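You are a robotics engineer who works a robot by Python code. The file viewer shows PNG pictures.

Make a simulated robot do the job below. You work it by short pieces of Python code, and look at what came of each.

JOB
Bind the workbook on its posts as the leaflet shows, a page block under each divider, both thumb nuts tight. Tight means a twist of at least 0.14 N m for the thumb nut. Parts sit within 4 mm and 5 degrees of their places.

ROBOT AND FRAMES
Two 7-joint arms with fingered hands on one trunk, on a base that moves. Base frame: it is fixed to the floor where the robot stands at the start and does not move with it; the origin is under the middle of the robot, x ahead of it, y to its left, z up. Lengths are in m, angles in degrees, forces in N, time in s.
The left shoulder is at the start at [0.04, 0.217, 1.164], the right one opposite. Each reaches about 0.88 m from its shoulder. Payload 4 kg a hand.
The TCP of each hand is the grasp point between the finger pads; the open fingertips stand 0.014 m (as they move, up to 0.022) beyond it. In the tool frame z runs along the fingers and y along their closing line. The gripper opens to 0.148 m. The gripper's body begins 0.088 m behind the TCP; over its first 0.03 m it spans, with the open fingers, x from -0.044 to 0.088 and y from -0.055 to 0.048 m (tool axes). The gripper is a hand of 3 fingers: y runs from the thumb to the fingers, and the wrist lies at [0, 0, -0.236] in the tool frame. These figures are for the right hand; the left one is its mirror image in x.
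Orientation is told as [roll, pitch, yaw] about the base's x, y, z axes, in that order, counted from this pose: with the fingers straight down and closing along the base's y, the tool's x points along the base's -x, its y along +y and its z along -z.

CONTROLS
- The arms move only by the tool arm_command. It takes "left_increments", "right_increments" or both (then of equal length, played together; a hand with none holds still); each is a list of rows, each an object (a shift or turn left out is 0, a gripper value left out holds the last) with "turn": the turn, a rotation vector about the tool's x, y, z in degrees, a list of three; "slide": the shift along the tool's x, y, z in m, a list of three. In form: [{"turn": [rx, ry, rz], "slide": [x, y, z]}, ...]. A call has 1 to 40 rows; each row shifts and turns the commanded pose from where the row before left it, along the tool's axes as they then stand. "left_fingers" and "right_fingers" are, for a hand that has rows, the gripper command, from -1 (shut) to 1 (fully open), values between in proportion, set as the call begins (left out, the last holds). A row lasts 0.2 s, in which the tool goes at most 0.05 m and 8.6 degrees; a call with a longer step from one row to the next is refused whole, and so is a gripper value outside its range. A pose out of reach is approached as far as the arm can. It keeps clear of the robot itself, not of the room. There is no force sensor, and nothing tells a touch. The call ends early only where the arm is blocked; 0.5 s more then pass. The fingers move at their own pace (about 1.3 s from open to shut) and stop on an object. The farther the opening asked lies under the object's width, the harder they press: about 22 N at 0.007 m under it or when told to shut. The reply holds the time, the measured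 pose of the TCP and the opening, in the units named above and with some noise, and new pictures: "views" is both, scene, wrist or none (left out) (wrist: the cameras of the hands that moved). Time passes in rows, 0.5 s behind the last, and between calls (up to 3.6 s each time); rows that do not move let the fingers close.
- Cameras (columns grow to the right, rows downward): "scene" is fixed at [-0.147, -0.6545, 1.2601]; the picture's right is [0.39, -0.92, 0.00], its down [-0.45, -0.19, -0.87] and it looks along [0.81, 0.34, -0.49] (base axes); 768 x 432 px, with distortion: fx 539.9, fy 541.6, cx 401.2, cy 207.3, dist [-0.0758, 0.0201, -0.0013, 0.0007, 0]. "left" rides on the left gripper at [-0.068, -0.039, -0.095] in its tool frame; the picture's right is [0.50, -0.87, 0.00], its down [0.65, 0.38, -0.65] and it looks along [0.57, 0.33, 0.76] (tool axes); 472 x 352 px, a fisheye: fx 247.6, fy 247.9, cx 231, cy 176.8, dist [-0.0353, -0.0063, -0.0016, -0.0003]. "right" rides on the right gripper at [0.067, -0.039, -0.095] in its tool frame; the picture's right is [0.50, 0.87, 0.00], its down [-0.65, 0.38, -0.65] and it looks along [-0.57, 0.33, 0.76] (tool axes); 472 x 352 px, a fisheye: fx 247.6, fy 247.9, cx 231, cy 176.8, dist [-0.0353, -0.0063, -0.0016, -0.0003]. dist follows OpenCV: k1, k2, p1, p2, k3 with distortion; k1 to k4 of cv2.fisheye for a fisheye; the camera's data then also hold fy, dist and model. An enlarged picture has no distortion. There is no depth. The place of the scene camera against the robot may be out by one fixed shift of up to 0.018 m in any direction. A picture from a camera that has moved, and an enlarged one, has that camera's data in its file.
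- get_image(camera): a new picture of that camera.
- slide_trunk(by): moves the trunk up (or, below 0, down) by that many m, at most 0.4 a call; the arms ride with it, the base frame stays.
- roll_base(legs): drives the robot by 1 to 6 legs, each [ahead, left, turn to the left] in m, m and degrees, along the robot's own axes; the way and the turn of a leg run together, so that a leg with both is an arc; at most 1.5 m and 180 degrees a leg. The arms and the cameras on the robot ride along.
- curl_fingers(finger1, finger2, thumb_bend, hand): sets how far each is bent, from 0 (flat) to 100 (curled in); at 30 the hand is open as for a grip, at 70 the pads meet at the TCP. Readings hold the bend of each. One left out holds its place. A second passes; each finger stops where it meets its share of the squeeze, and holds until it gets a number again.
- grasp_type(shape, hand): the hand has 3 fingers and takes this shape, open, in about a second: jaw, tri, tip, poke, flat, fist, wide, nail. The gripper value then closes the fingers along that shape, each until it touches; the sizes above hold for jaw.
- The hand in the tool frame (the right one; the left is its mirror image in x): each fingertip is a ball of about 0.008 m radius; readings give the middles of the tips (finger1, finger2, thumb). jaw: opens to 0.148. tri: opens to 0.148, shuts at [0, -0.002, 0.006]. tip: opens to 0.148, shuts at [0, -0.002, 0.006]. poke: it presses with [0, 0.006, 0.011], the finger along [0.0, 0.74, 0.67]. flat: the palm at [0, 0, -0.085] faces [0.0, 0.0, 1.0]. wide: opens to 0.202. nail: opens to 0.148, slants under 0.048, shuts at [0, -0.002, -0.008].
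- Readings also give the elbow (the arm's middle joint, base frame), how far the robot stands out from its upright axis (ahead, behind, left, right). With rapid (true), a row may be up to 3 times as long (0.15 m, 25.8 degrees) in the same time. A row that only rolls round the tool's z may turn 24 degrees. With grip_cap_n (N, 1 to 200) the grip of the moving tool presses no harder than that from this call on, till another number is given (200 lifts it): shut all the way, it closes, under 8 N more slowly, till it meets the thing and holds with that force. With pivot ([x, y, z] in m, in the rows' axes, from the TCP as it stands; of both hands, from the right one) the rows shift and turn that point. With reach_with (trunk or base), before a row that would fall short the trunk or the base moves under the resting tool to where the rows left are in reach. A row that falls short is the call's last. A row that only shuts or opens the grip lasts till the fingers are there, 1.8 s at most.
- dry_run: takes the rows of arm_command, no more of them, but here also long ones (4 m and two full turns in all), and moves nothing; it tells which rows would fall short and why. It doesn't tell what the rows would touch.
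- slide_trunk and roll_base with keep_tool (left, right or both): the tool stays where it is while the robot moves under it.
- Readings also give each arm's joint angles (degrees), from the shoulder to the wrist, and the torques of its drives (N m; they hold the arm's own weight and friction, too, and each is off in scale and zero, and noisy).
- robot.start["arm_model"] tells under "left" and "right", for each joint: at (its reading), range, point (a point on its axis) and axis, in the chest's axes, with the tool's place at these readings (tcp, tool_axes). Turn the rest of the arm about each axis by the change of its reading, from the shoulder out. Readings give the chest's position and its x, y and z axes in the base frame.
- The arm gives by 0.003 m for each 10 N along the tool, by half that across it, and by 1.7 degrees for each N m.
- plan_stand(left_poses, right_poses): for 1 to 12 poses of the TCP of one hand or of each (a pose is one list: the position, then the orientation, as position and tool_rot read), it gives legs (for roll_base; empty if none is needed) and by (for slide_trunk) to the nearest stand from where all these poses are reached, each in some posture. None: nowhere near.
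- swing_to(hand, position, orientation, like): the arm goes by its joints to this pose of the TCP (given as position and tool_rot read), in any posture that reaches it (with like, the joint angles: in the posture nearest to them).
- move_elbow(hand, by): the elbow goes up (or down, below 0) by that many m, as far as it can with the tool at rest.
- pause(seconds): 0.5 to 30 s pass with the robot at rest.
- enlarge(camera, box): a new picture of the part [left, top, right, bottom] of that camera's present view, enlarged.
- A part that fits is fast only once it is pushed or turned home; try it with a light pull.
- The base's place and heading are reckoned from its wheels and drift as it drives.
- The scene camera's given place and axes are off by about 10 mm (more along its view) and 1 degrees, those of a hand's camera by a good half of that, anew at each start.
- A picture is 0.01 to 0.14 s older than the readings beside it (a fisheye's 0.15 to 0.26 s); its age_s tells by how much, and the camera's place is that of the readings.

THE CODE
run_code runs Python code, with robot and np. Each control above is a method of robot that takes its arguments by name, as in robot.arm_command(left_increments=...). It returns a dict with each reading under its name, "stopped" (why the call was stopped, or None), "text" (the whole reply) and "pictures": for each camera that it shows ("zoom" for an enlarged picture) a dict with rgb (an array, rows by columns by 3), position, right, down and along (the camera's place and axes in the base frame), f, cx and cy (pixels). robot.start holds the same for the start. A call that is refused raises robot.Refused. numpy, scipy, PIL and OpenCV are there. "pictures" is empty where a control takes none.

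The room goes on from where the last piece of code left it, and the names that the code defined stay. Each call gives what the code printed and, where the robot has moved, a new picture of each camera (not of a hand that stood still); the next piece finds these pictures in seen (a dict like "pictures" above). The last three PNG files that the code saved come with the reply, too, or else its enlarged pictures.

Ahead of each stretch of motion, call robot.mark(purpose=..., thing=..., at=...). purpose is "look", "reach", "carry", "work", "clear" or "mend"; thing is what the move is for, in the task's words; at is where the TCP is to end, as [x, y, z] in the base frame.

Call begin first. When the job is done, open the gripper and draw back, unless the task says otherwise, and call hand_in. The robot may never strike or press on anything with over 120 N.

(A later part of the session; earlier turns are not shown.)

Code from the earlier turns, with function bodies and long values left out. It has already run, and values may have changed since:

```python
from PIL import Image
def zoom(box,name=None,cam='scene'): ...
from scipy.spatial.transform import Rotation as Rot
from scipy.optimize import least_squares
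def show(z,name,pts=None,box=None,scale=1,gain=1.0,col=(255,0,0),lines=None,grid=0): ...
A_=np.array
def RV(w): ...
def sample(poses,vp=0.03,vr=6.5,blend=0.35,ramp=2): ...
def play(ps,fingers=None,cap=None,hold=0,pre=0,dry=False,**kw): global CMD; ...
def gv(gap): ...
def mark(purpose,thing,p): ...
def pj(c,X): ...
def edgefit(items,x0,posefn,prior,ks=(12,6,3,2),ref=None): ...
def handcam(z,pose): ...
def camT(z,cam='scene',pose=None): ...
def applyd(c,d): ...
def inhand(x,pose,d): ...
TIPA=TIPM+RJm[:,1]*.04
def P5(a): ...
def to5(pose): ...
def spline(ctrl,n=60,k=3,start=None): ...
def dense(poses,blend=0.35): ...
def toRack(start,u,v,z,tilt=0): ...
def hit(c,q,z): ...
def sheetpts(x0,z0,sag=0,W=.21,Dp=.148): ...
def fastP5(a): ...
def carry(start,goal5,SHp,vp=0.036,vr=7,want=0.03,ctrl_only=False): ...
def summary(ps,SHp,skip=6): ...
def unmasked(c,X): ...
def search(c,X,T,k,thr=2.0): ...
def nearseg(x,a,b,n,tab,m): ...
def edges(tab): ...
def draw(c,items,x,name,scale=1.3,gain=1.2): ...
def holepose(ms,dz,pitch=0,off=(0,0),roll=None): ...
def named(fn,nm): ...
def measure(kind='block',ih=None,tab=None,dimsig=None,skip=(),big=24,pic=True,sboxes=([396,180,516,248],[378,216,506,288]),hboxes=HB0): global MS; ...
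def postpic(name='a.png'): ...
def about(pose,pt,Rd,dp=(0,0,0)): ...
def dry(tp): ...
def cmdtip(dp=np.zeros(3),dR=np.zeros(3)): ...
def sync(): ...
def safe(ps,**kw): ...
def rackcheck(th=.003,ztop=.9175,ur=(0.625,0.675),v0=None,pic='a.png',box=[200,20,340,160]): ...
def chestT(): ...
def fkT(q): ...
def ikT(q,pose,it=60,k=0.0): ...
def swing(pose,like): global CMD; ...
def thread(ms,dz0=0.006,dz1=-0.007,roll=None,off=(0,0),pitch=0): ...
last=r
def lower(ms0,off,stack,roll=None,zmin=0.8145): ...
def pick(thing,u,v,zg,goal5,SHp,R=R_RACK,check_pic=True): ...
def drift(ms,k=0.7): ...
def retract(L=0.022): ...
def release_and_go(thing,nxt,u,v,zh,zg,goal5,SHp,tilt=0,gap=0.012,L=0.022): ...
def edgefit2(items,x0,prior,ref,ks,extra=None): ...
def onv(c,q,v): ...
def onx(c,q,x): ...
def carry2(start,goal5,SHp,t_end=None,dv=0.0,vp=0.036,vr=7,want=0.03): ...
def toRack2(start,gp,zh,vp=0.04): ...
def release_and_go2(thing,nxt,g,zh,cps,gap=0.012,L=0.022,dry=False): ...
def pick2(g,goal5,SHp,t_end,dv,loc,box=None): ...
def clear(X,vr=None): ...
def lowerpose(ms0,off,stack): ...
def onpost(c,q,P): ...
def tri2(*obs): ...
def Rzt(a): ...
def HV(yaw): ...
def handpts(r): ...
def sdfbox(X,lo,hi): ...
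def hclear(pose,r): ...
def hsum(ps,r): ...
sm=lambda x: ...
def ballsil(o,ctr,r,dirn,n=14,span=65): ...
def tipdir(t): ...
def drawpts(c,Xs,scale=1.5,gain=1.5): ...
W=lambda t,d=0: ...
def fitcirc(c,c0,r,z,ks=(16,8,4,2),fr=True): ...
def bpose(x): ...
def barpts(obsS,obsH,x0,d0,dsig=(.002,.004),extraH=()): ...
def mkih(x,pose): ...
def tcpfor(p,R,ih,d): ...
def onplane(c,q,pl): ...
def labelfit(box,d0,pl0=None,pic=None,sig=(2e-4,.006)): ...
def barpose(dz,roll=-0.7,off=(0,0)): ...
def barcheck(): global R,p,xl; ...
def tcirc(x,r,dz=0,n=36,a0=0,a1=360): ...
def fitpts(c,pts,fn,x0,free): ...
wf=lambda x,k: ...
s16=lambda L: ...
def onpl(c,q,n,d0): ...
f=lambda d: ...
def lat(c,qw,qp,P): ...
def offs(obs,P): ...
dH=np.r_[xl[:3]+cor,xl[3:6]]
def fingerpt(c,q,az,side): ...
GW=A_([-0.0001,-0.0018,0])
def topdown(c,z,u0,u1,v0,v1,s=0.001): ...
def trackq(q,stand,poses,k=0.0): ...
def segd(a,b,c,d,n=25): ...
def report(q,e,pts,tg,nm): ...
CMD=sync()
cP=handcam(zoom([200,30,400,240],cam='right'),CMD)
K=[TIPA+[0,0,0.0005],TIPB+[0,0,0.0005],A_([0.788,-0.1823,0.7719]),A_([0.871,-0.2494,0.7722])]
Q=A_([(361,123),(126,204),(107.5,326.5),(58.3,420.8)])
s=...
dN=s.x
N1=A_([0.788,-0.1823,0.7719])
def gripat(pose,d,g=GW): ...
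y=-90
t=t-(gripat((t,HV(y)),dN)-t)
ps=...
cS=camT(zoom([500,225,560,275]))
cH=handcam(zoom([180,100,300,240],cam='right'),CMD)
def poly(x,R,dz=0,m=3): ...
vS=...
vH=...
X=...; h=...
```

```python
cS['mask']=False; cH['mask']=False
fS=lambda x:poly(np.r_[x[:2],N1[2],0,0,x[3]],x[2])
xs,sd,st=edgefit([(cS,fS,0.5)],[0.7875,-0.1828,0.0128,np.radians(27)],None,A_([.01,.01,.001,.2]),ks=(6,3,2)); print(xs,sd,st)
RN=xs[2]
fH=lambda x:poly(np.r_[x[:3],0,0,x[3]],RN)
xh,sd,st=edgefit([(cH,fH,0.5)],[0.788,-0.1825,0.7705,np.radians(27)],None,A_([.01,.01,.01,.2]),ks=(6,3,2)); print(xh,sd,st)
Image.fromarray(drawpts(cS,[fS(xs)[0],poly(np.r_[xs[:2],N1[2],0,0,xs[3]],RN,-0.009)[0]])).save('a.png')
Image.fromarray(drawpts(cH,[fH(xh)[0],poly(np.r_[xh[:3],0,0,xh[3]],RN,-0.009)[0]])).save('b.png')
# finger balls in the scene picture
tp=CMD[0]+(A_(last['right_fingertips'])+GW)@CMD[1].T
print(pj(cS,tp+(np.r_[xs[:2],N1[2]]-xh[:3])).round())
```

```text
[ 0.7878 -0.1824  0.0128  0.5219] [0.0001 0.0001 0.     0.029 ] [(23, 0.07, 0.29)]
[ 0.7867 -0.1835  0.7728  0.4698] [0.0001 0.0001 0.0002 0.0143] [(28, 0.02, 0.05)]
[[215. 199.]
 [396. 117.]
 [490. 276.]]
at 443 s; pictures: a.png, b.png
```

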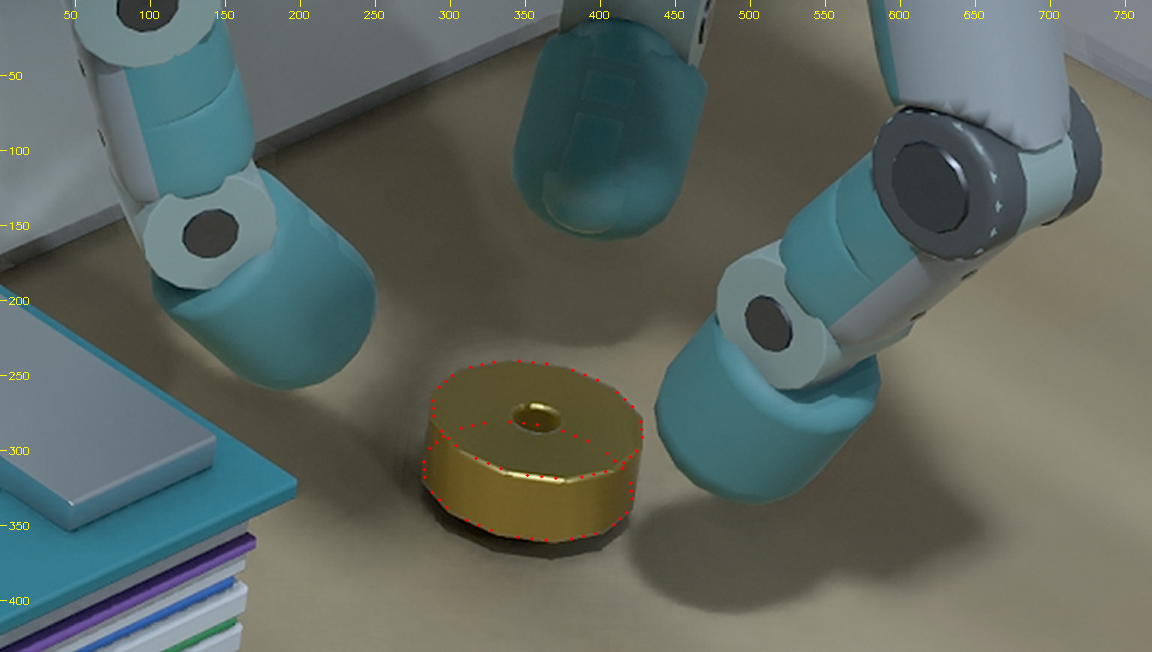

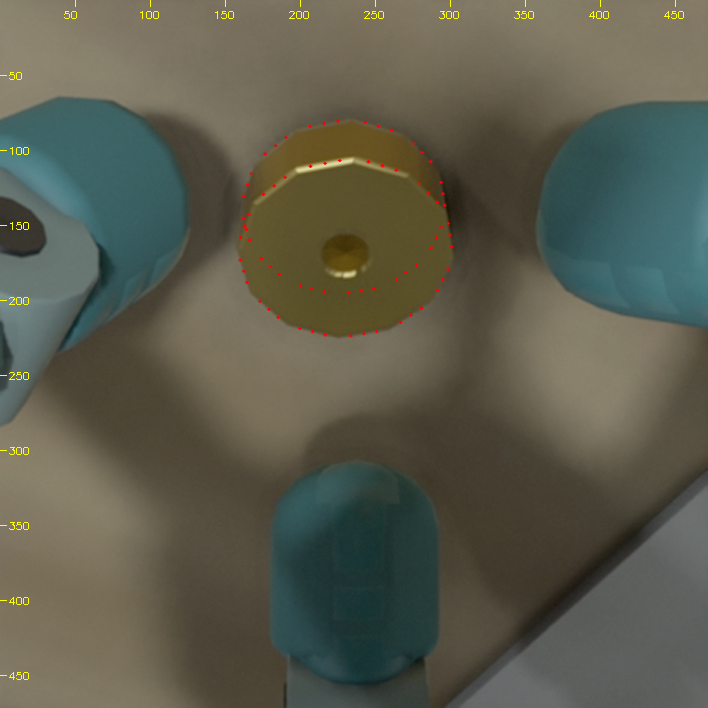

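```python
RN=0.0129
y=-78; tg=A_([0.7874,-0.1830,0.7752])-HV(y)@GW; print(tg)
ps=sample([CMD,(A_([tg[0],tg[1],0.786]),HV(-80)),(tg,HV(y))],vp=0.008,vr=5,blend=0.3,ramp=1)
hsum(ps,0.029)
safe(ps,hold=1)
cS=camT(zoom([500,232,560,282])); show(cS,'a.png',gain=1.4,grid=25,scale=1.5)
cH=handcam(zoom([180,100,300,240],cam='right'),CMD); show(cH,'b.png',gain=1.6,grid=25,scale=1.5); cH['mask']=False
xh,sd,st=edgefit([(cH,fH,0.5)],[0.7874,-0.183,0.7715,np.radians(27)],None,A_([.01,.01,.01,.2]),ks=(12,6,3,2)); print(xh,sd,st,'in tool',np.round(1000*CMD[1].T@(xh[:3]-CMD[0]),2))
```

```text
[ 0.7869 -0.1813  0.7752]
5 {'table': -0.003, 'jig': 0.022, 'book': 0.019, 'tabs': 0.155, 'leaf': 0.013, 'desk': 0.117} wr-sh 0.581..0.592
t 444.5 stopped None uvz [ 0.7854 -0.1833  0.7751] z-axis [ 0.    -0.002 -1.   ] x-axis [-0.977 -0.211  0.   ] gap 0.0431 
  q [-18.2, 40.1, 54.6, 58.7, 68.9, -100.8, -63.4] tau [-1.41, 17.93, 2.99, 3.07, -0.04, -0.04, -0.05] chest [0.0705, -0.0475, 1.3216]
  rows 6 meas-cmd mm [-1.5 -2.1 -0.1] deg [-0.1  -0.02  0.2 ]
[ 0.7882 -0.1825  0.7727  0.4763] [0.0001 0.0001 0.0002 0.018 ] [(24, -0.04, 0.17)] in tool [-0.94 -1.44  2.47]
at 444 s; pictures: scene, right, a.png, b.png
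```

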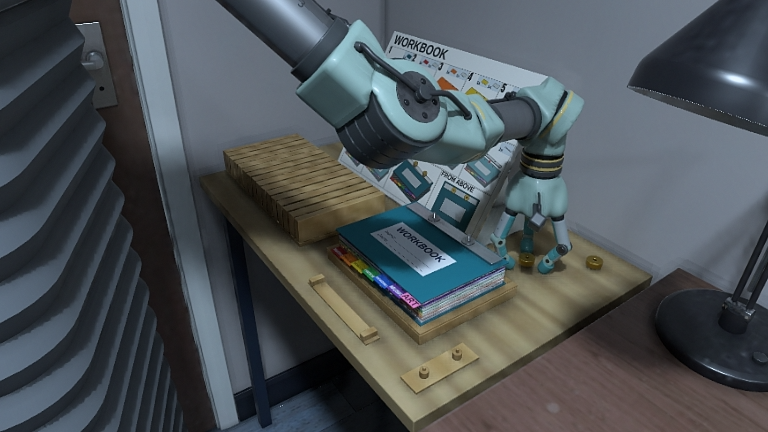

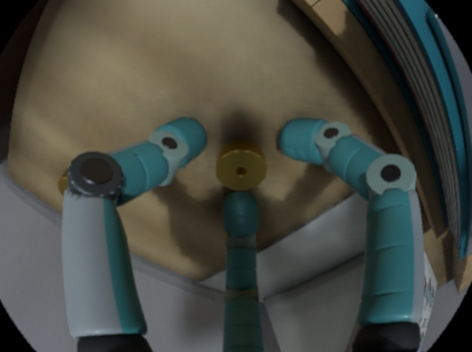

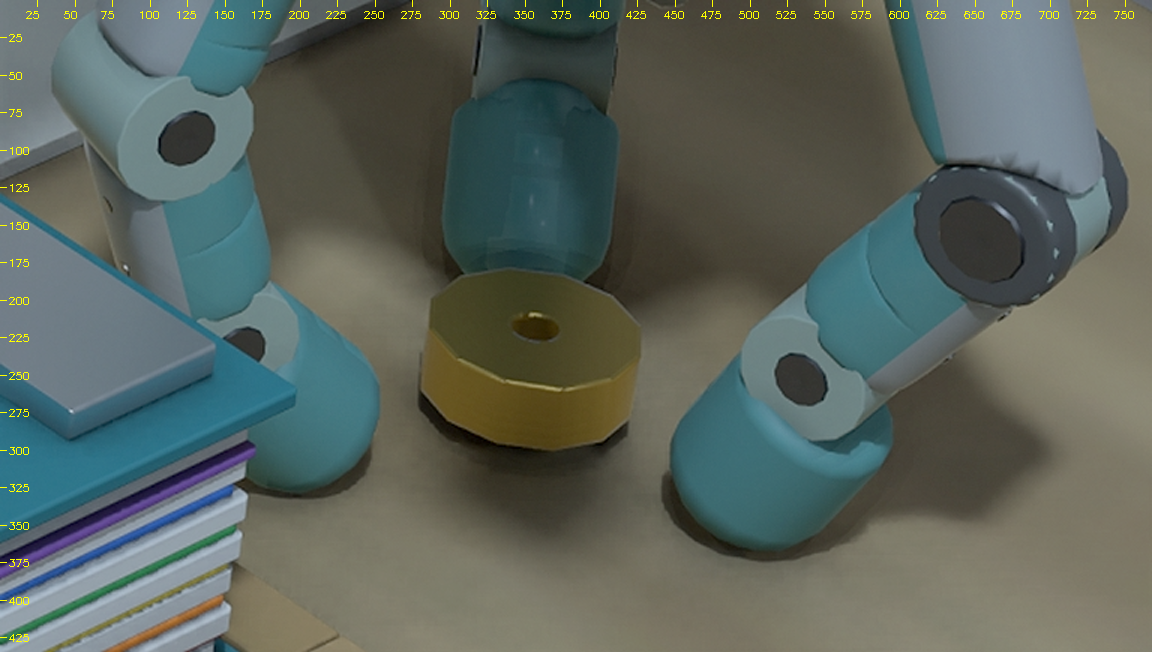

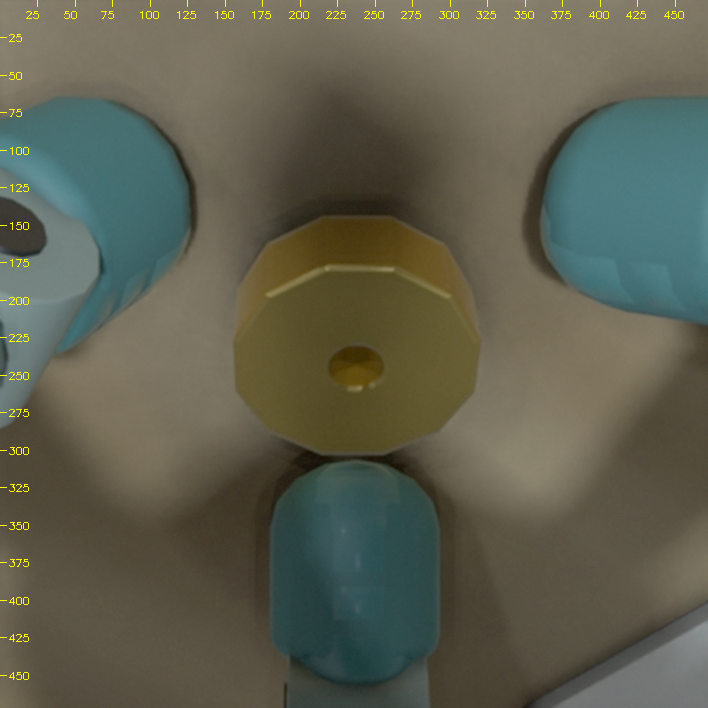

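```python
play([CMD],fingers=-1,cap=12,hold=2)
print(last['right_fingertips'])
mark('carry','thumb nut',[0.686,-0.070,0.847])
p=CMD[0].copy()
play([(p+[0,0,z],HV(-78)) for z in (0.005,0.014,0.025)],hold=1)
print(last['right_fingertips'])
cS=camT(zoom([500,225,560,275])); show(cS,'a.png',gain=1.4,grid=25,scale=1.5)
cH=handcam(zoom([200,130,280,210],cam='right'),CMD); show(cH,'b.png',gain=1.6,grid=25,scale=1.5); cH['mask']=False
```

```text
t 445.7 stopped None uvz [ 0.787  -0.183   0.7752] z-axis [ 0.002 -0.003 -1.   ] x-axis [-0.978 -0.21  -0.002] gap 0.0207 
  q [-18.2, 40.1, 54.6, 58.8, 68.8, -100.9, -63.2] tau [-1.56, 16.54, 2.77, 2.98, -0.07, 0.22, -0.13] chest [0.0701, -0.0475, 1.3216]
  rows 3 meas-cmd mm [ 0.  -1.7  0. ] deg [-0.17 -0.14  0.1 ]
[[0.0161, 0.009, 0.0058], [-0.0186, 0.0113, 0.0061], [0.0005, -0.0179, 0.0062]]
t 447.0 stopped None uvz [ 0.7863 -0.1849  0.8009] z-axis [ 0.    -0.002 -1.   ] x-axis [-0.978 -0.21   0.   ] gap 0.0211 
  q [-20.6, 40.3, 56.7, 64.1, 72.8, -106.9, -58.6] tau [-1.54, 18.82, 3.68, 3.6, 0.01, 0.07, -0.07] chest [0.0708, -0.0479, 1.3216]
  rows 4 meas-cmd mm [-0.6 -3.7  0.7] deg [-0.1  -0.02  0.1 ]
[[0.0145, 0.0088, 0.0048], [-0.016, 0.0101, 0.0054], [0.0002, -0.0164, 0.0055]]
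at 447 s; pictures: scene, right, a.png, b.png
```

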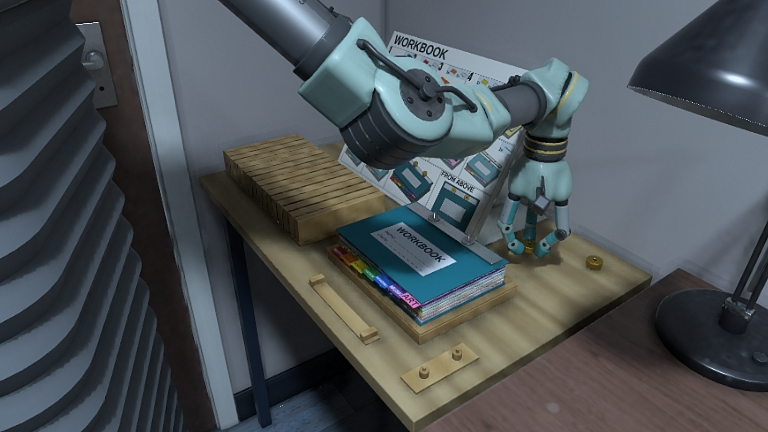

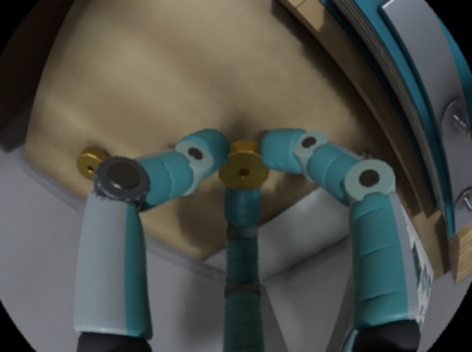

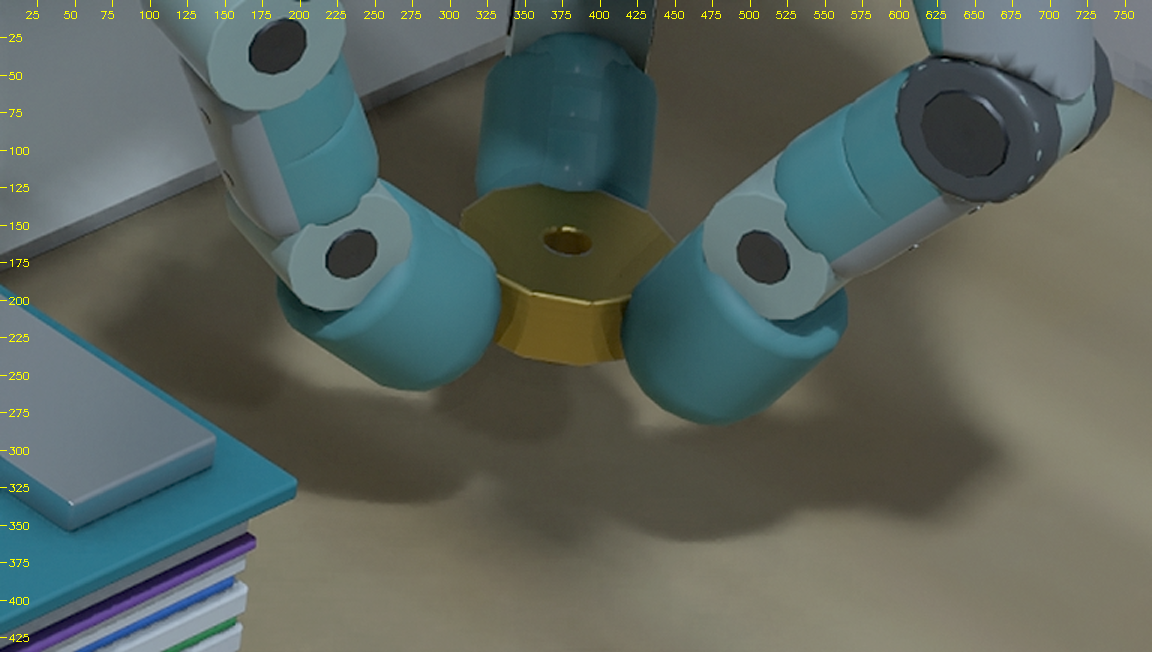

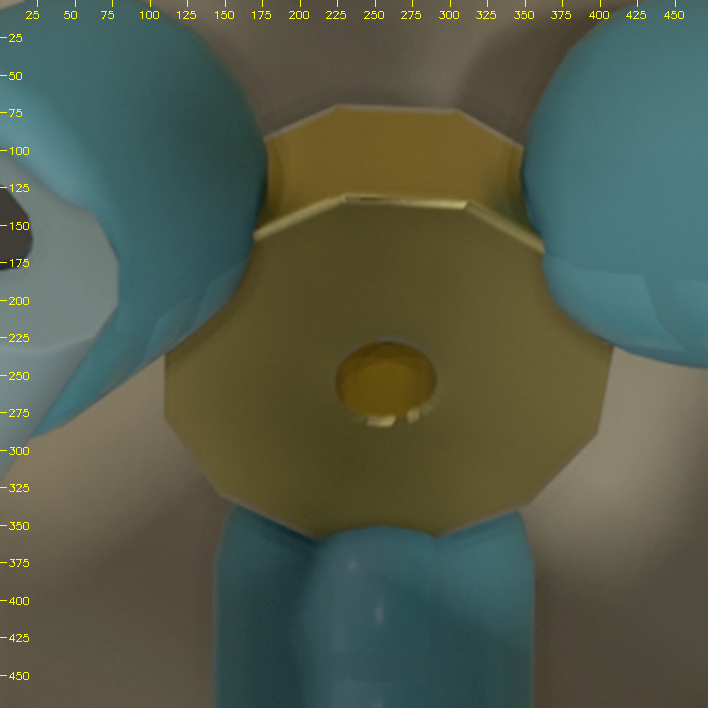

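```python
def vert(x,ks,R=None,dz=0):
    R=RN if R is None else R
    a=x[5]+np.radians(30)*A_(ks); return x[:3]+np.c_[R*np.cos(a),R*np.sin(a),0*a+dz]@Rot.from_rotvec([x[3],x[4],0]).as_matrix().T
def nutfit(c,top,bot,x0,ctr=None,tilt=0.2):
    x0=A_(x0,float); allk=np.arange(12)
    kt=[int(np.argmin(np.linalg.norm(pj(c,vert(x0,allk))-q,axis=1))) for q in top]
    kb=[int(np.argmin(np.linalg.norm(pj(c,vert(x0,allk,dz=-0.009))-q,axis=1))) for q in bot]
    def f(x):
        r=[(pj(c,vert(x,kt))-A_(top)).ravel(),(x-x0)/A_([.005,.005,.005,tilt,tilt,.3])]
        if bot: r.append((pj(c,vert(x,kb,dz=-0.009))-A_(bot)).ravel())
        if ctr is not None: r.append(pj(c,x[:3])-ctr)
        return np.concatenate(r)
    s=least_squares(f,x0,x_scale=.001); sd=np.sqrt(np.diag(np.linalg.inv(s.jac.T@s.jac)))
    print(kt,kb,'ctr',s.x[:3],'tilt',np.degrees(s.x[3:5]).round(1),'+-',np.degrees(sd[3:5]).round(1),'phase',np.degrees(s.x[5]).round(1),'rms',np.sqrt(np.mean(s.fun**2)).round(2)); return s.x
x0=np.r_[CMD[0]+CMD[1]@A_([0,-0.001,0.002]),0,0,np.radians(25)]
xn=nutfit(cH,[(229,131),(311,135),(110,278),(146,328),(352,336),(398,288)],[(224,69),(306,73)],x0,ctr=(257.5,254))
print('in tool',np.round(1000*CMD[1].T@(xn[:3]-CMD[0]),2))
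xe,sd,st=edgefit([(cH,lambda x:poly(x,RN,m=5),0.5),(cH,lambda x:tuple(a[pj(cH,poly(x,RN,-0.009,m=5)[0])[:,1]<100] if 0 else a[25:45] for a in poly(x,RN,-0.009,m=5)),0.5)],xn,None,A_([.005,.005,.005,.1,.1,.2]),ks=(3,2)); print(xe,np.degrees(xe[3:]),np.degrees(sd[3:]),st)
print('in tool',np.round(1000*CMD[1].T@(xe[:3]-CMD[0]),2))
Image.fromarray(drawpts(cH,[poly(xe,RN)[0],poly(xe,RN,-0.009)[0],xe[None,:3]])).save('b.png')
xs_=nutfit(cS,[(356,196),(393,201),(356,122),(323,127),(307,143),(412,127),(436,142)],[(349,239),(387,244)],np.r_[hit(cS,(379,160),0.798),0,0,np.radians(25)],ctr=(379,160))
Image.fromarray(drawpts(cS,[poly(xs_,RN)[0],poly(xs_,RN,-0.009)[0]])).save('a.png')
```

```text
[7, 6, 10, 11, 2, 3] [7, 6] ctr [ 0.7868 -0.1821  0.799 ] tilt [0.4 0. ] +- [0.4 0.4] phase 24.5 rms 0.58
in tool [ 0.35 -0.82  1.18]
[ 0.7866 -0.1824  0.7994  0.0143 -0.0092  0.4216] [ 0.8168 -0.5285 24.1573] [0.204  0.1785 0.4197] [(27, 0.03, 0.1), (13, -0.02, 0.07)]
in tool [ 0.55 -1.02  0.83]
[6, 7, 1, 2, 3, 0, 11] [6, 7] ctr [ 0.7758 -0.1922  0.807 ] tilt [-1.6 -0.6] +- [0.5 0.5] phase 23.9 rms 2.88
at 447 s; pictures: b.png, a.png
```

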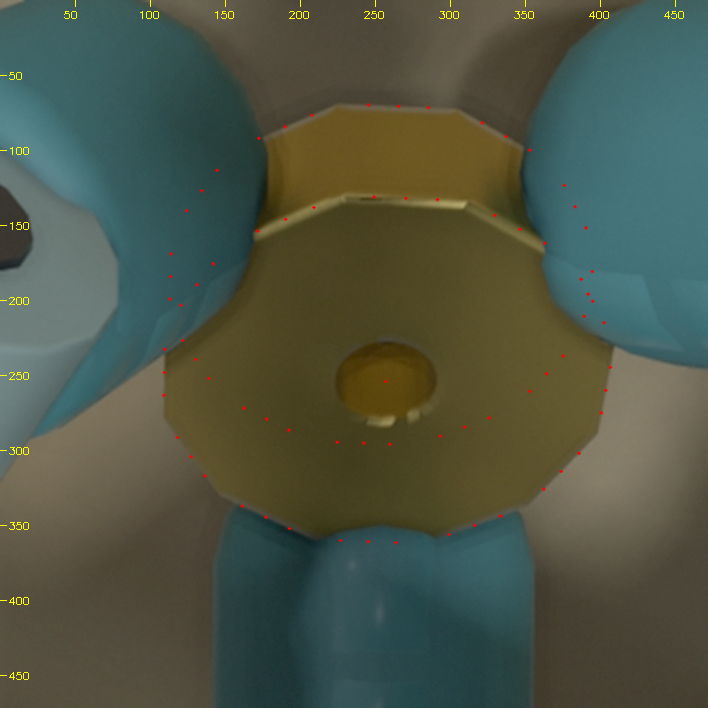

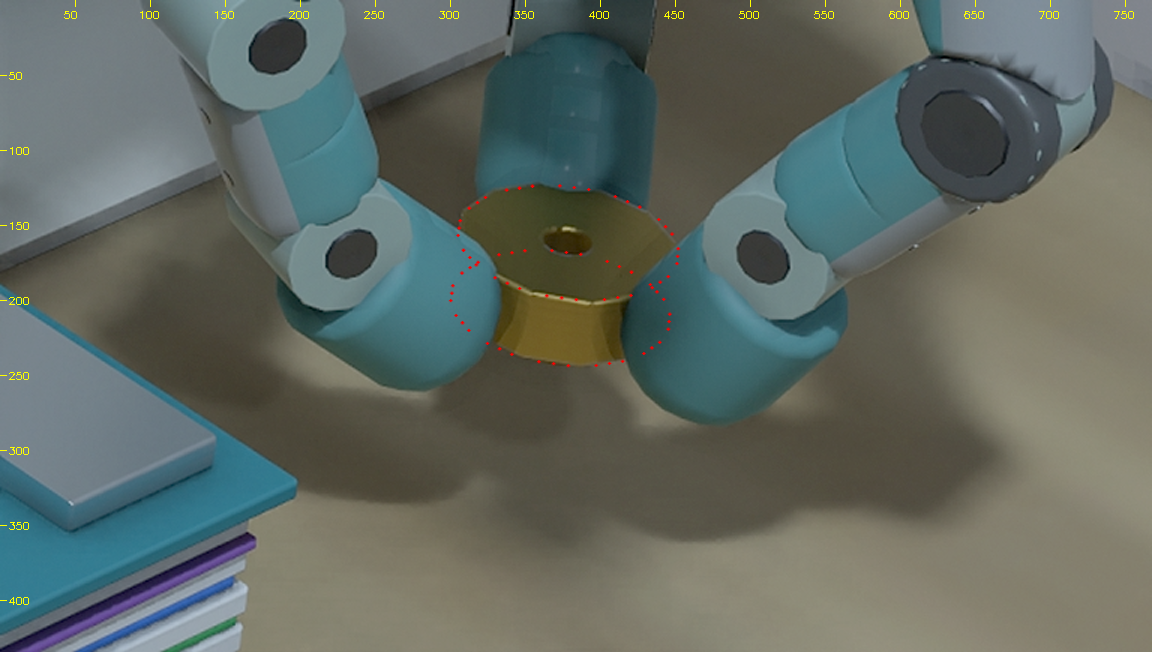

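```python
GN=A_([0.0004,-0.0009,0.0011])
y=55
t=TIPA.copy(); t[2]=0.8324+0.006+0.012; t=t-(gripat((t,HV(y)),dN,GN)-t); print('tcp',t)
def ypath(pts,vp=0.025,vr=8.0,blend=0.35):
    return sample([CMD]+[(A_(p,float),HV(a)) for p,a in pts],vp=vp,vr=vr,blend=blend)
ps=ypath([((0.775,-0.185,0.875),-65),((0.70,-0.11,0.885),10),((t[0],t[1],0.875),48),(t,y)])
hsum(ps,0.018); print(np.round([p[0] for p in ps],3).tolist())
res=trackq(A_(last['right_joint angles']),(0.078,-0.011,68.4,1.3216),ps); print(np.round(res[-1][0]))
play(ps,dry=True)
```

```text
tcp [ 0.6848 -0.0722  0.8517]
20 {'table': 0.03, 'jig': 0.045, 'book': 0.017, 'tabs': 0.095, 'leaf': 0.012, 'desk': 0.13} wr-sh 0.442..0.575
[[0.786, -0.182, 0.808], [0.783, -0.182, 0.824], [0.779, -0.184, 0.849], [0.772, -0.18, 0.866], [0.764, -0.174, 0.873], [0.757, -0.167, 0.877], [0.749, -0.159, 0.878], [0.741, -0.151, 0.88], [0.733, -0.143, 0.881], [0.725, -0.135, 0.882], [0.718, -0.127, 0.883], [0.711, -0.12, 0.883], [0.704, -0.112, 0.883], [0.699, -0.104, 0.883], [0.694, -0.096, 0.881], [0.691, -0.088, 0.879], [0.688, -0.081, 0.877], [0.685, -0.074, 0.872], [0.685, -0.072, 0.86], [0.685, -0.072, 0.852]]
[ -25.   33.   47.  102.   88. -129. -150.]
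20 rows: every row is in reach
right fingertips at the last pose, as now bent (base frame): [[0.544, -0.437, 0.846], [0.53, -0.409, 0.846], [0.561, -0.414, 0.845]]
at 447 s; pictures: scene
```

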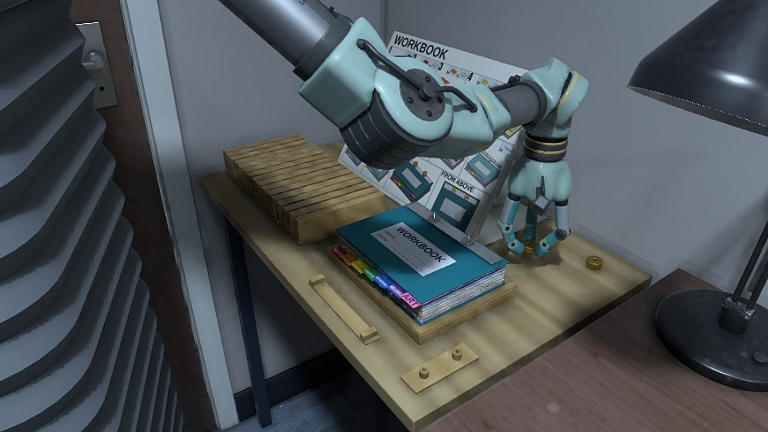

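```python
y=60
ps=ypath([((0.775,-0.185,0.875),-65),((0.70,-0.11,0.885),12),((t[0],t[1],0.875),52),(t,y)])
print([hclear(p,0.018)['leaf'] for p in ps])
safe(ps,hold=2)
cS2=camT(zoom([424,192,446,224])); show(cS2,'a.png',gain=1.4,grid=25,scale=1.5)
cH3=handcam(zoom([195,110,285,200],cam='right'),CMD); show(cH3,'b.png',gain=1.8,grid=25,scale=1.5)
```

```text
[0.016, 0.019, 0.018, 0.012, 0.014, 0.025, 0.032, 0.036, 0.041, 0.04, 0.036, 0.037, 0.042, 0.048, 0.053, 0.057, 0.052, 0.05, 0.048, 0.042, 0.038]
t 451.7 stopped None uvz [ 0.6843 -0.0717  0.8533] z-axis [-0.005 -0.001 -1.   ] x-axis [ 0.866 -0.5   -0.003] gap 0.0212 
  q [-25.6, 32.1, 47.9, 103.7, 89.6, -131.5, -153.6] tau [-0.89, 13.23, 4.92, 3.88, -0.05, 0.21, -0.09] chest [0.0709, -0.0472, 1.3203]
  rows 23 meas-cmd mm [-0.5  0.5  1.6] deg [-0.07  0.27  0.  ]
at 452 s; pictures: scene, right, a.png, b.png
```

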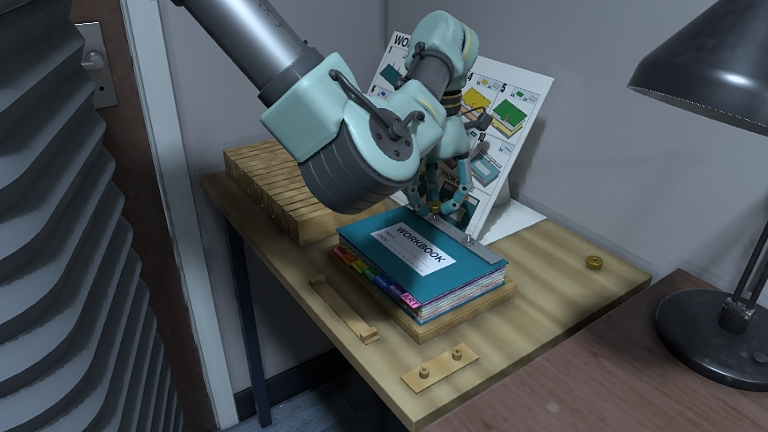

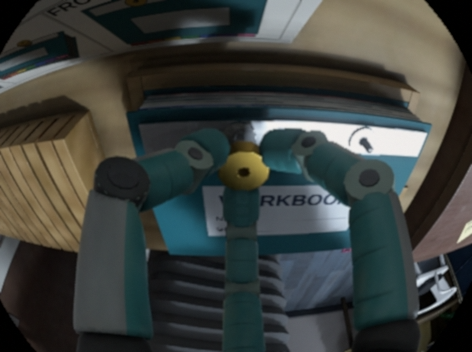

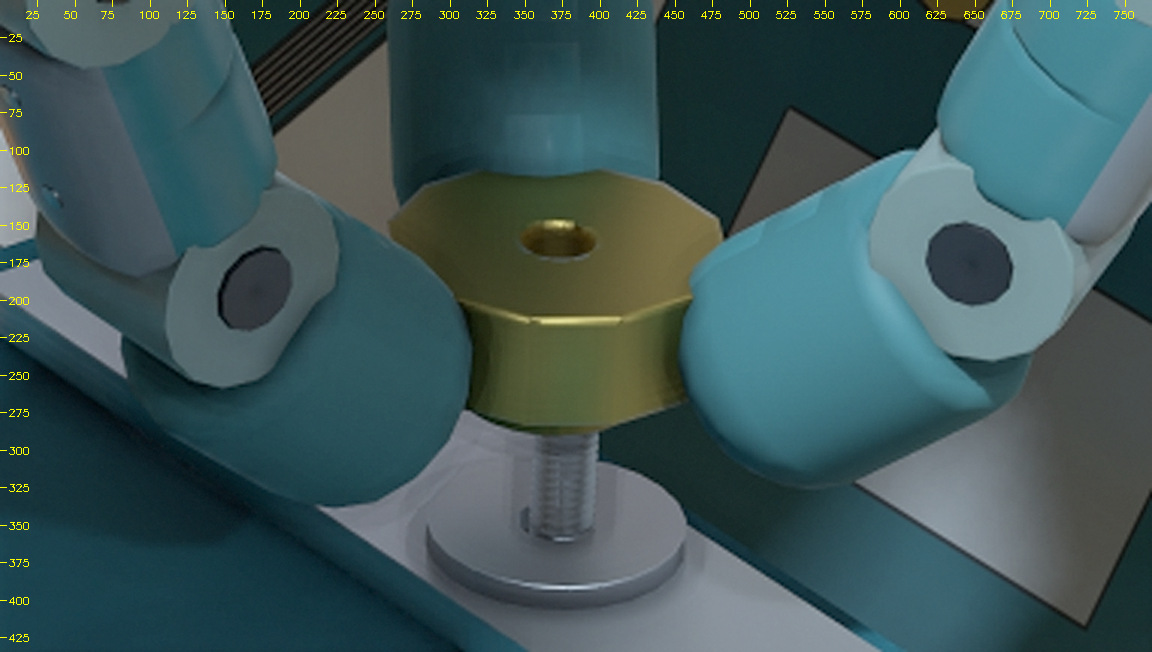

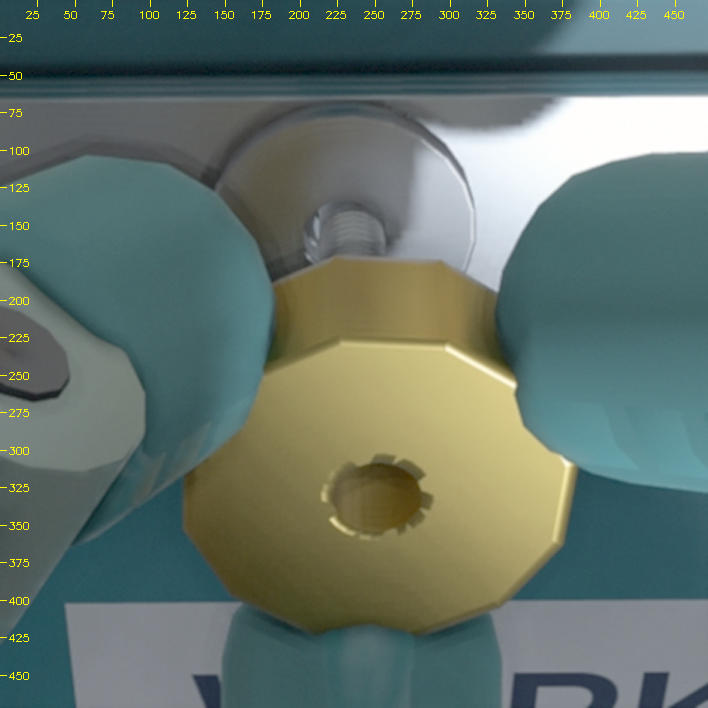

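```python
cH4=handcam(zoom([222,120,262,160],cam='right'),CMD); show(cH4,'b.png',gain=1.5,grid=25,scale=1.5)
e=offs([(cS2,(372.5,159.5),(376.5,325)),(applyd(cH3,dN),(251.5,331),(236.5,160))],TIPA)
```

```text
-1.44 [ 0.76 -0.65] z part 0.8469 z post pt 0.8253
-0.42 [-0.08  1.  ] z part 0.8505 z post pt 0.8203
part - post mm [-2.41 -0.62]
at 452 s; pictures: b.png
```

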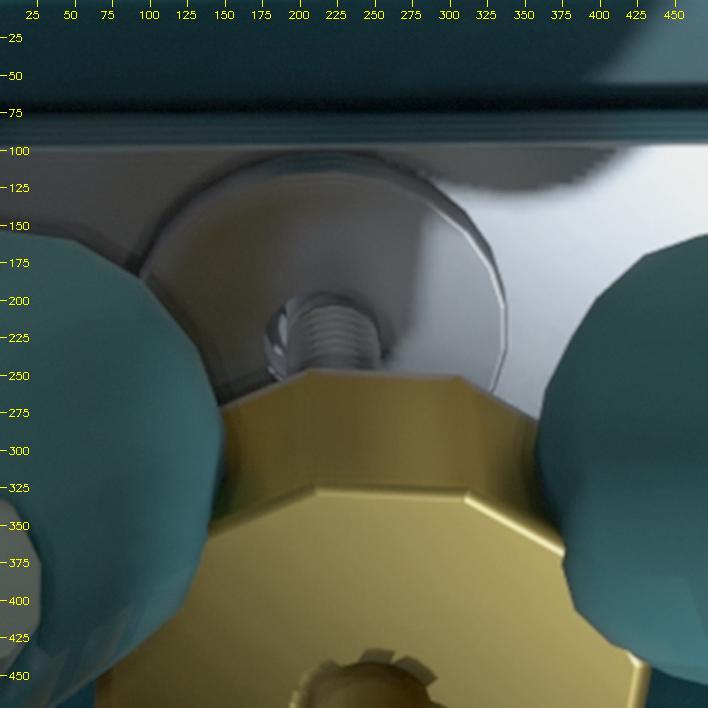

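```python
p=CMD[0]+A_([-e[0]*0.9,-e[1]*0.9,-0.0015])
play([(p,HV(y))],hold=2)
cS2=camT(zoom([424,192,446,224])); show(cS2,'a.png',gain=1.4,grid=25,scale=1.5)
cH3=handcam(zoom([195,110,285,200],cam='right'),CMD); show(cH3,'b.png',gain=1.8,grid=25,scale=1.5)
```

```text
t 452.4 stopped None uvz [ 0.6867 -0.0714  0.8494] z-axis [-0.006 -0.    -1.   ] x-axis [ 0.865 -0.502 -0.005] gap 0.0212 
  q [-25.3, 32.1, 47.9, 103.0, 89.1, -131.1, -154.2] tau [-0.93, 14.49, 4.74, 3.62, -0.03, 0.17, -0.02] chest [0.071, -0.0472, 1.3203]
  rows 3 meas-cmd mm [-0.3  0.2 -0.8] deg [-0.02  0.36 -0.1 ]
at 452 s; pictures: scene, a.png, b.png
```

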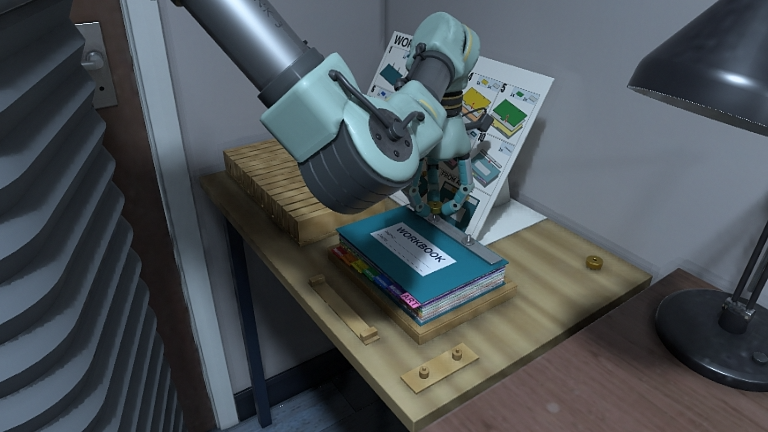

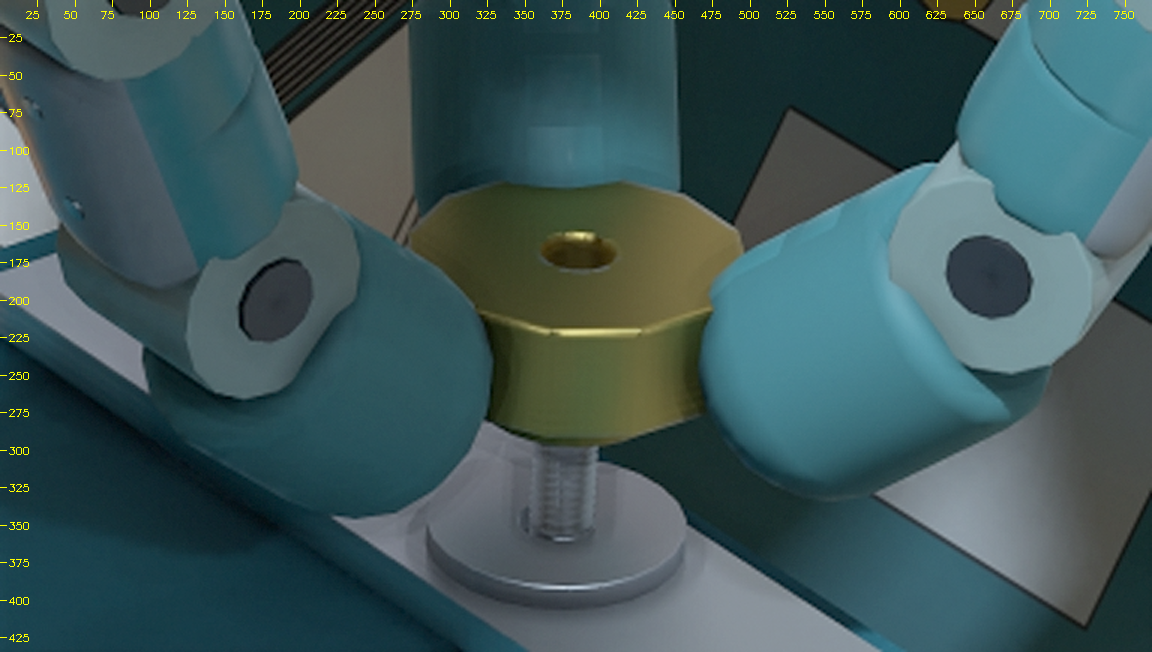

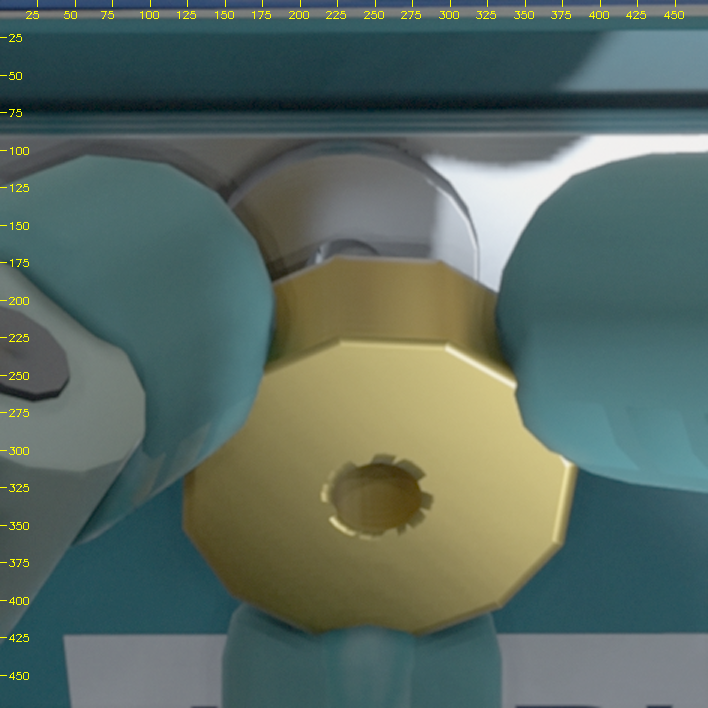

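```python
e=offs([(cS2,(386,168),(376.5,325)),(applyd(cH3,dN),(251.5,331),(239,182))],TIPA)
p=CMD[0]+A_([-e[0]*0.5,-e[1]*0.5,0])
play([(p+[0,0,-0.002],HV(y)),(p+[0,0,-0.0042],HV(y))],hold=2)
print(last['right_fingertips'])
cS2=camT(zoom([424,192,446,224])); show(cS2,'a.png',gain=1.4,grid=25,scale=1.5)
cH3=handcam(zoom([195,110,285,200],cam='right'),CMD); show(cH3,'b.png',gain=1.8,grid=25,scale=1.5)
```

```text
0.14 [ 0.76 -0.65] z part 0.8459 z post pt 0.8253
-0.3 [-0.09  1.  ] z part 0.8464 z post pt 0.8200
part - post mm [-0.08 -0.31]
t 454.2 stopped None uvz [ 0.687  -0.0713  0.8462] z-axis [-0.004  0.    -1.   ] x-axis [ 0.865 -0.502 -0.003] gap 0.0221 
  q [-25.0, 31.8, 47.9, 102.5, 88.2, -130.6, -155.1] tau [-1.58, 13.12, 4.42, 3.26, -0.24, -0.02, -0.06] chest [0.0709, -0.0469, 1.3203]
  rows 4 meas-cmd mm [0.  0.1 0.2] deg [ 0.01  0.22 -0.1 ]
[[0.015, 0.0079, 0.005], [-0.0167, 0.0087, 0.0046], [-0.0007, -0.0168, 0.0063]]
at 454 s; pictures: scene, right, a.png, b.png
```

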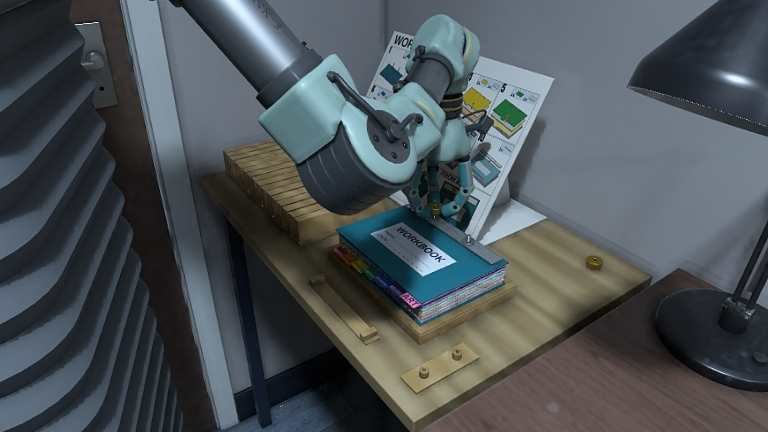

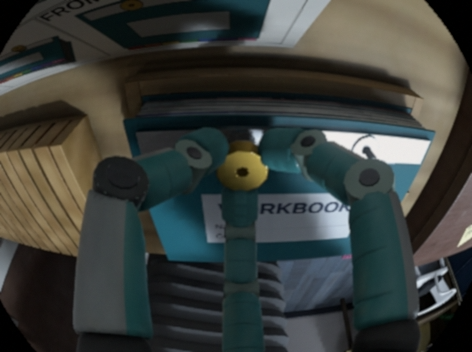

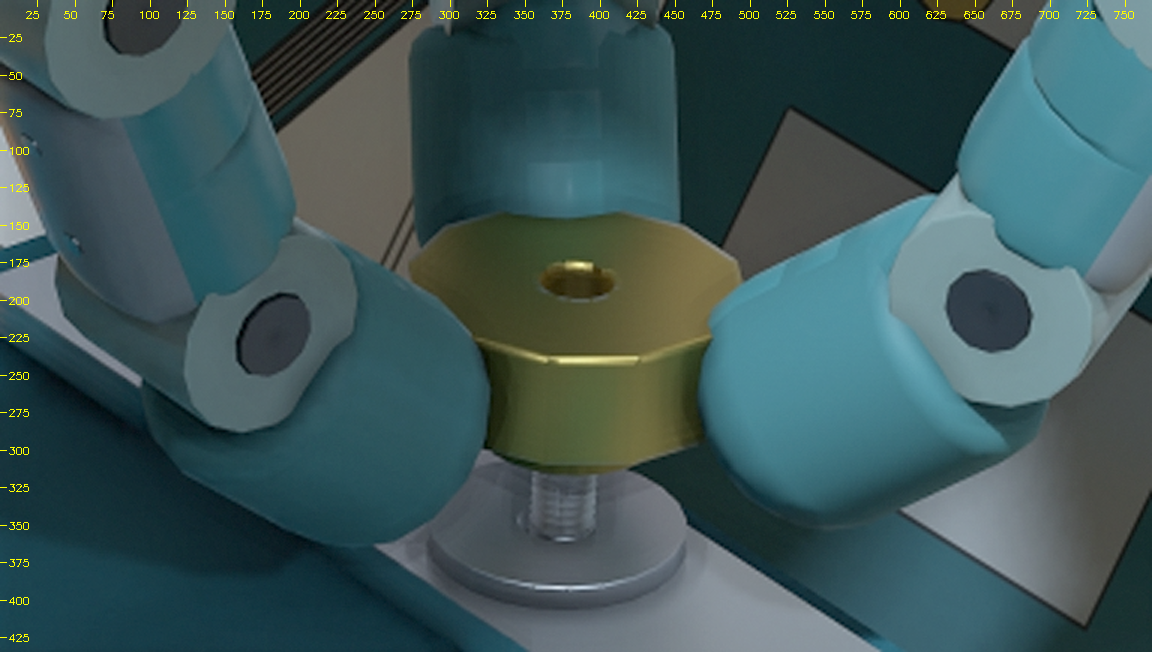

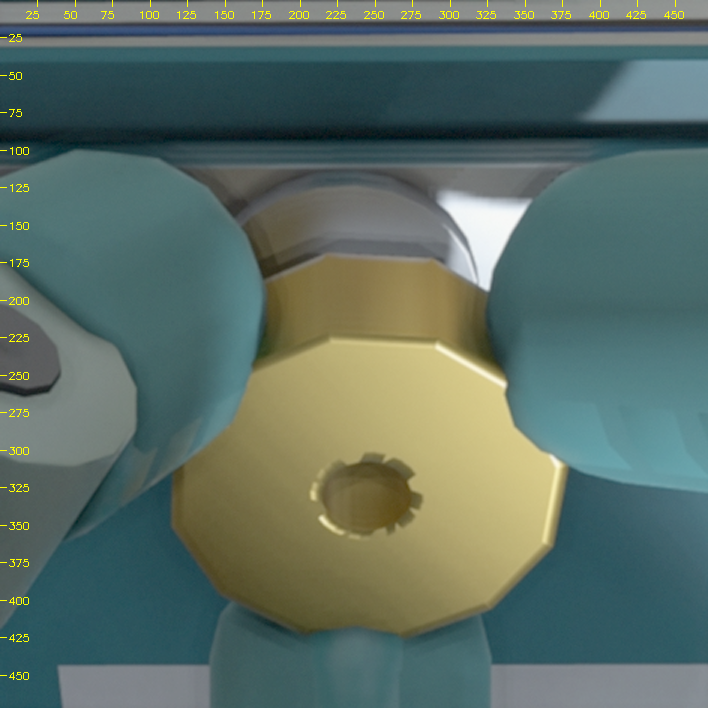

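```python
YAWH=60.0
def turn(deg,dz=0.0,dxy=(0,0),step=22.0,ramp=1,**kw):
    "roll the vertical hand clockwise by deg about its own axis"
    global YAWH
    n=max(1,int(np.ceil(abs(deg)/step)))
    while True:
        w=A_([min(1,(i+1)/(ramp+1),(n-i)/(ramp+1)) for i in range(n)])
        if w.sum()*step>=abs(deg)-1e-6: break
        n+=1
    s=np.cumsum(w)/w.sum(); p0=CMD[0].copy(); y0=YAWH
    ps=[(p0+A_([dxy[0],dxy[1],dz])*a,HV(y0-deg*a)) for a in s]
    r=play(ps,**kw)
    if not kw.get('dry'): YAWH=y0-deg
    return r
mark('work','thumb nut',[CMD[0][0],CMD[0][1],0.837])
r=turn(120,dz=-0.0008,dry=True)
```

```text
7 rows: every row is in reach
right fingertips at the last pose, as now bent (base frame): [[0.533, -0.412, 0.84], [0.565, -0.412, 0.84], [0.548, -0.437, 0.839]]
at 454 s; pictures: scene
```

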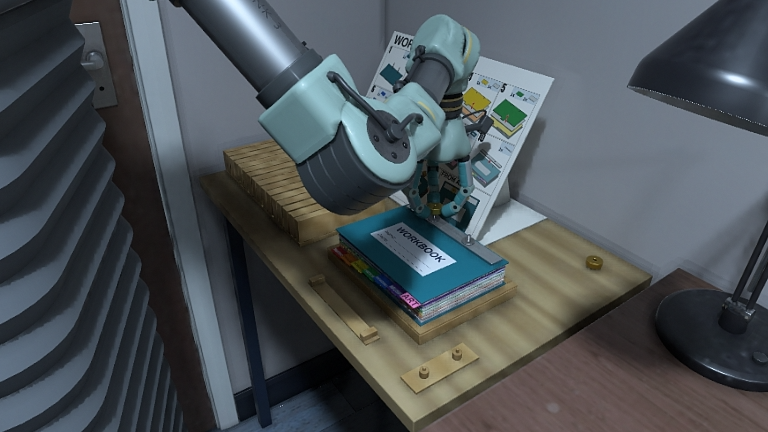

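```python
try:
    r=turn(120,dz=-0.0008,hold=1)
except robot.Refused as ex:
    print('refused',ex)
print(last['right_fingertips'])
cS2=camT(zoom([424,192,446,224])); show(cS2,'a.png',gain=1.4,grid=25,scale=1.5)
cH3=handcam(zoom([195,110,285,200],cam='right'),CMD); show(cH3,'b.png',gain=1.8,grid=25,scale=1.5)
```

```text
t 456.1 stopped None uvz [ 0.6858 -0.0708  0.8422] z-axis [-0.001 -0.005 -1.   ] x-axis [-0.865 -0.502  0.003] gap 0.0222 
  q [-21.9, 29.2, 49.7, 102.4, 86.9, -134.6, -36.2] tau [-1.25, 15.82, 4.36, 3.9, -0.43, 0.06, 0.04] chest [0.0708, -0.0467, 1.3196]
  rows 8 meas-cmd mm [-1.2  0.6 -3. ] deg [-0.27  0.07  0.1 ]
[[0.015, 0.0079, 0.005], [-0.0167, 0.0087, 0.0046], [-0.0004, -0.0172, 0.0044]]
at 456 s; pictures: scene, right, a.png, b.png
```

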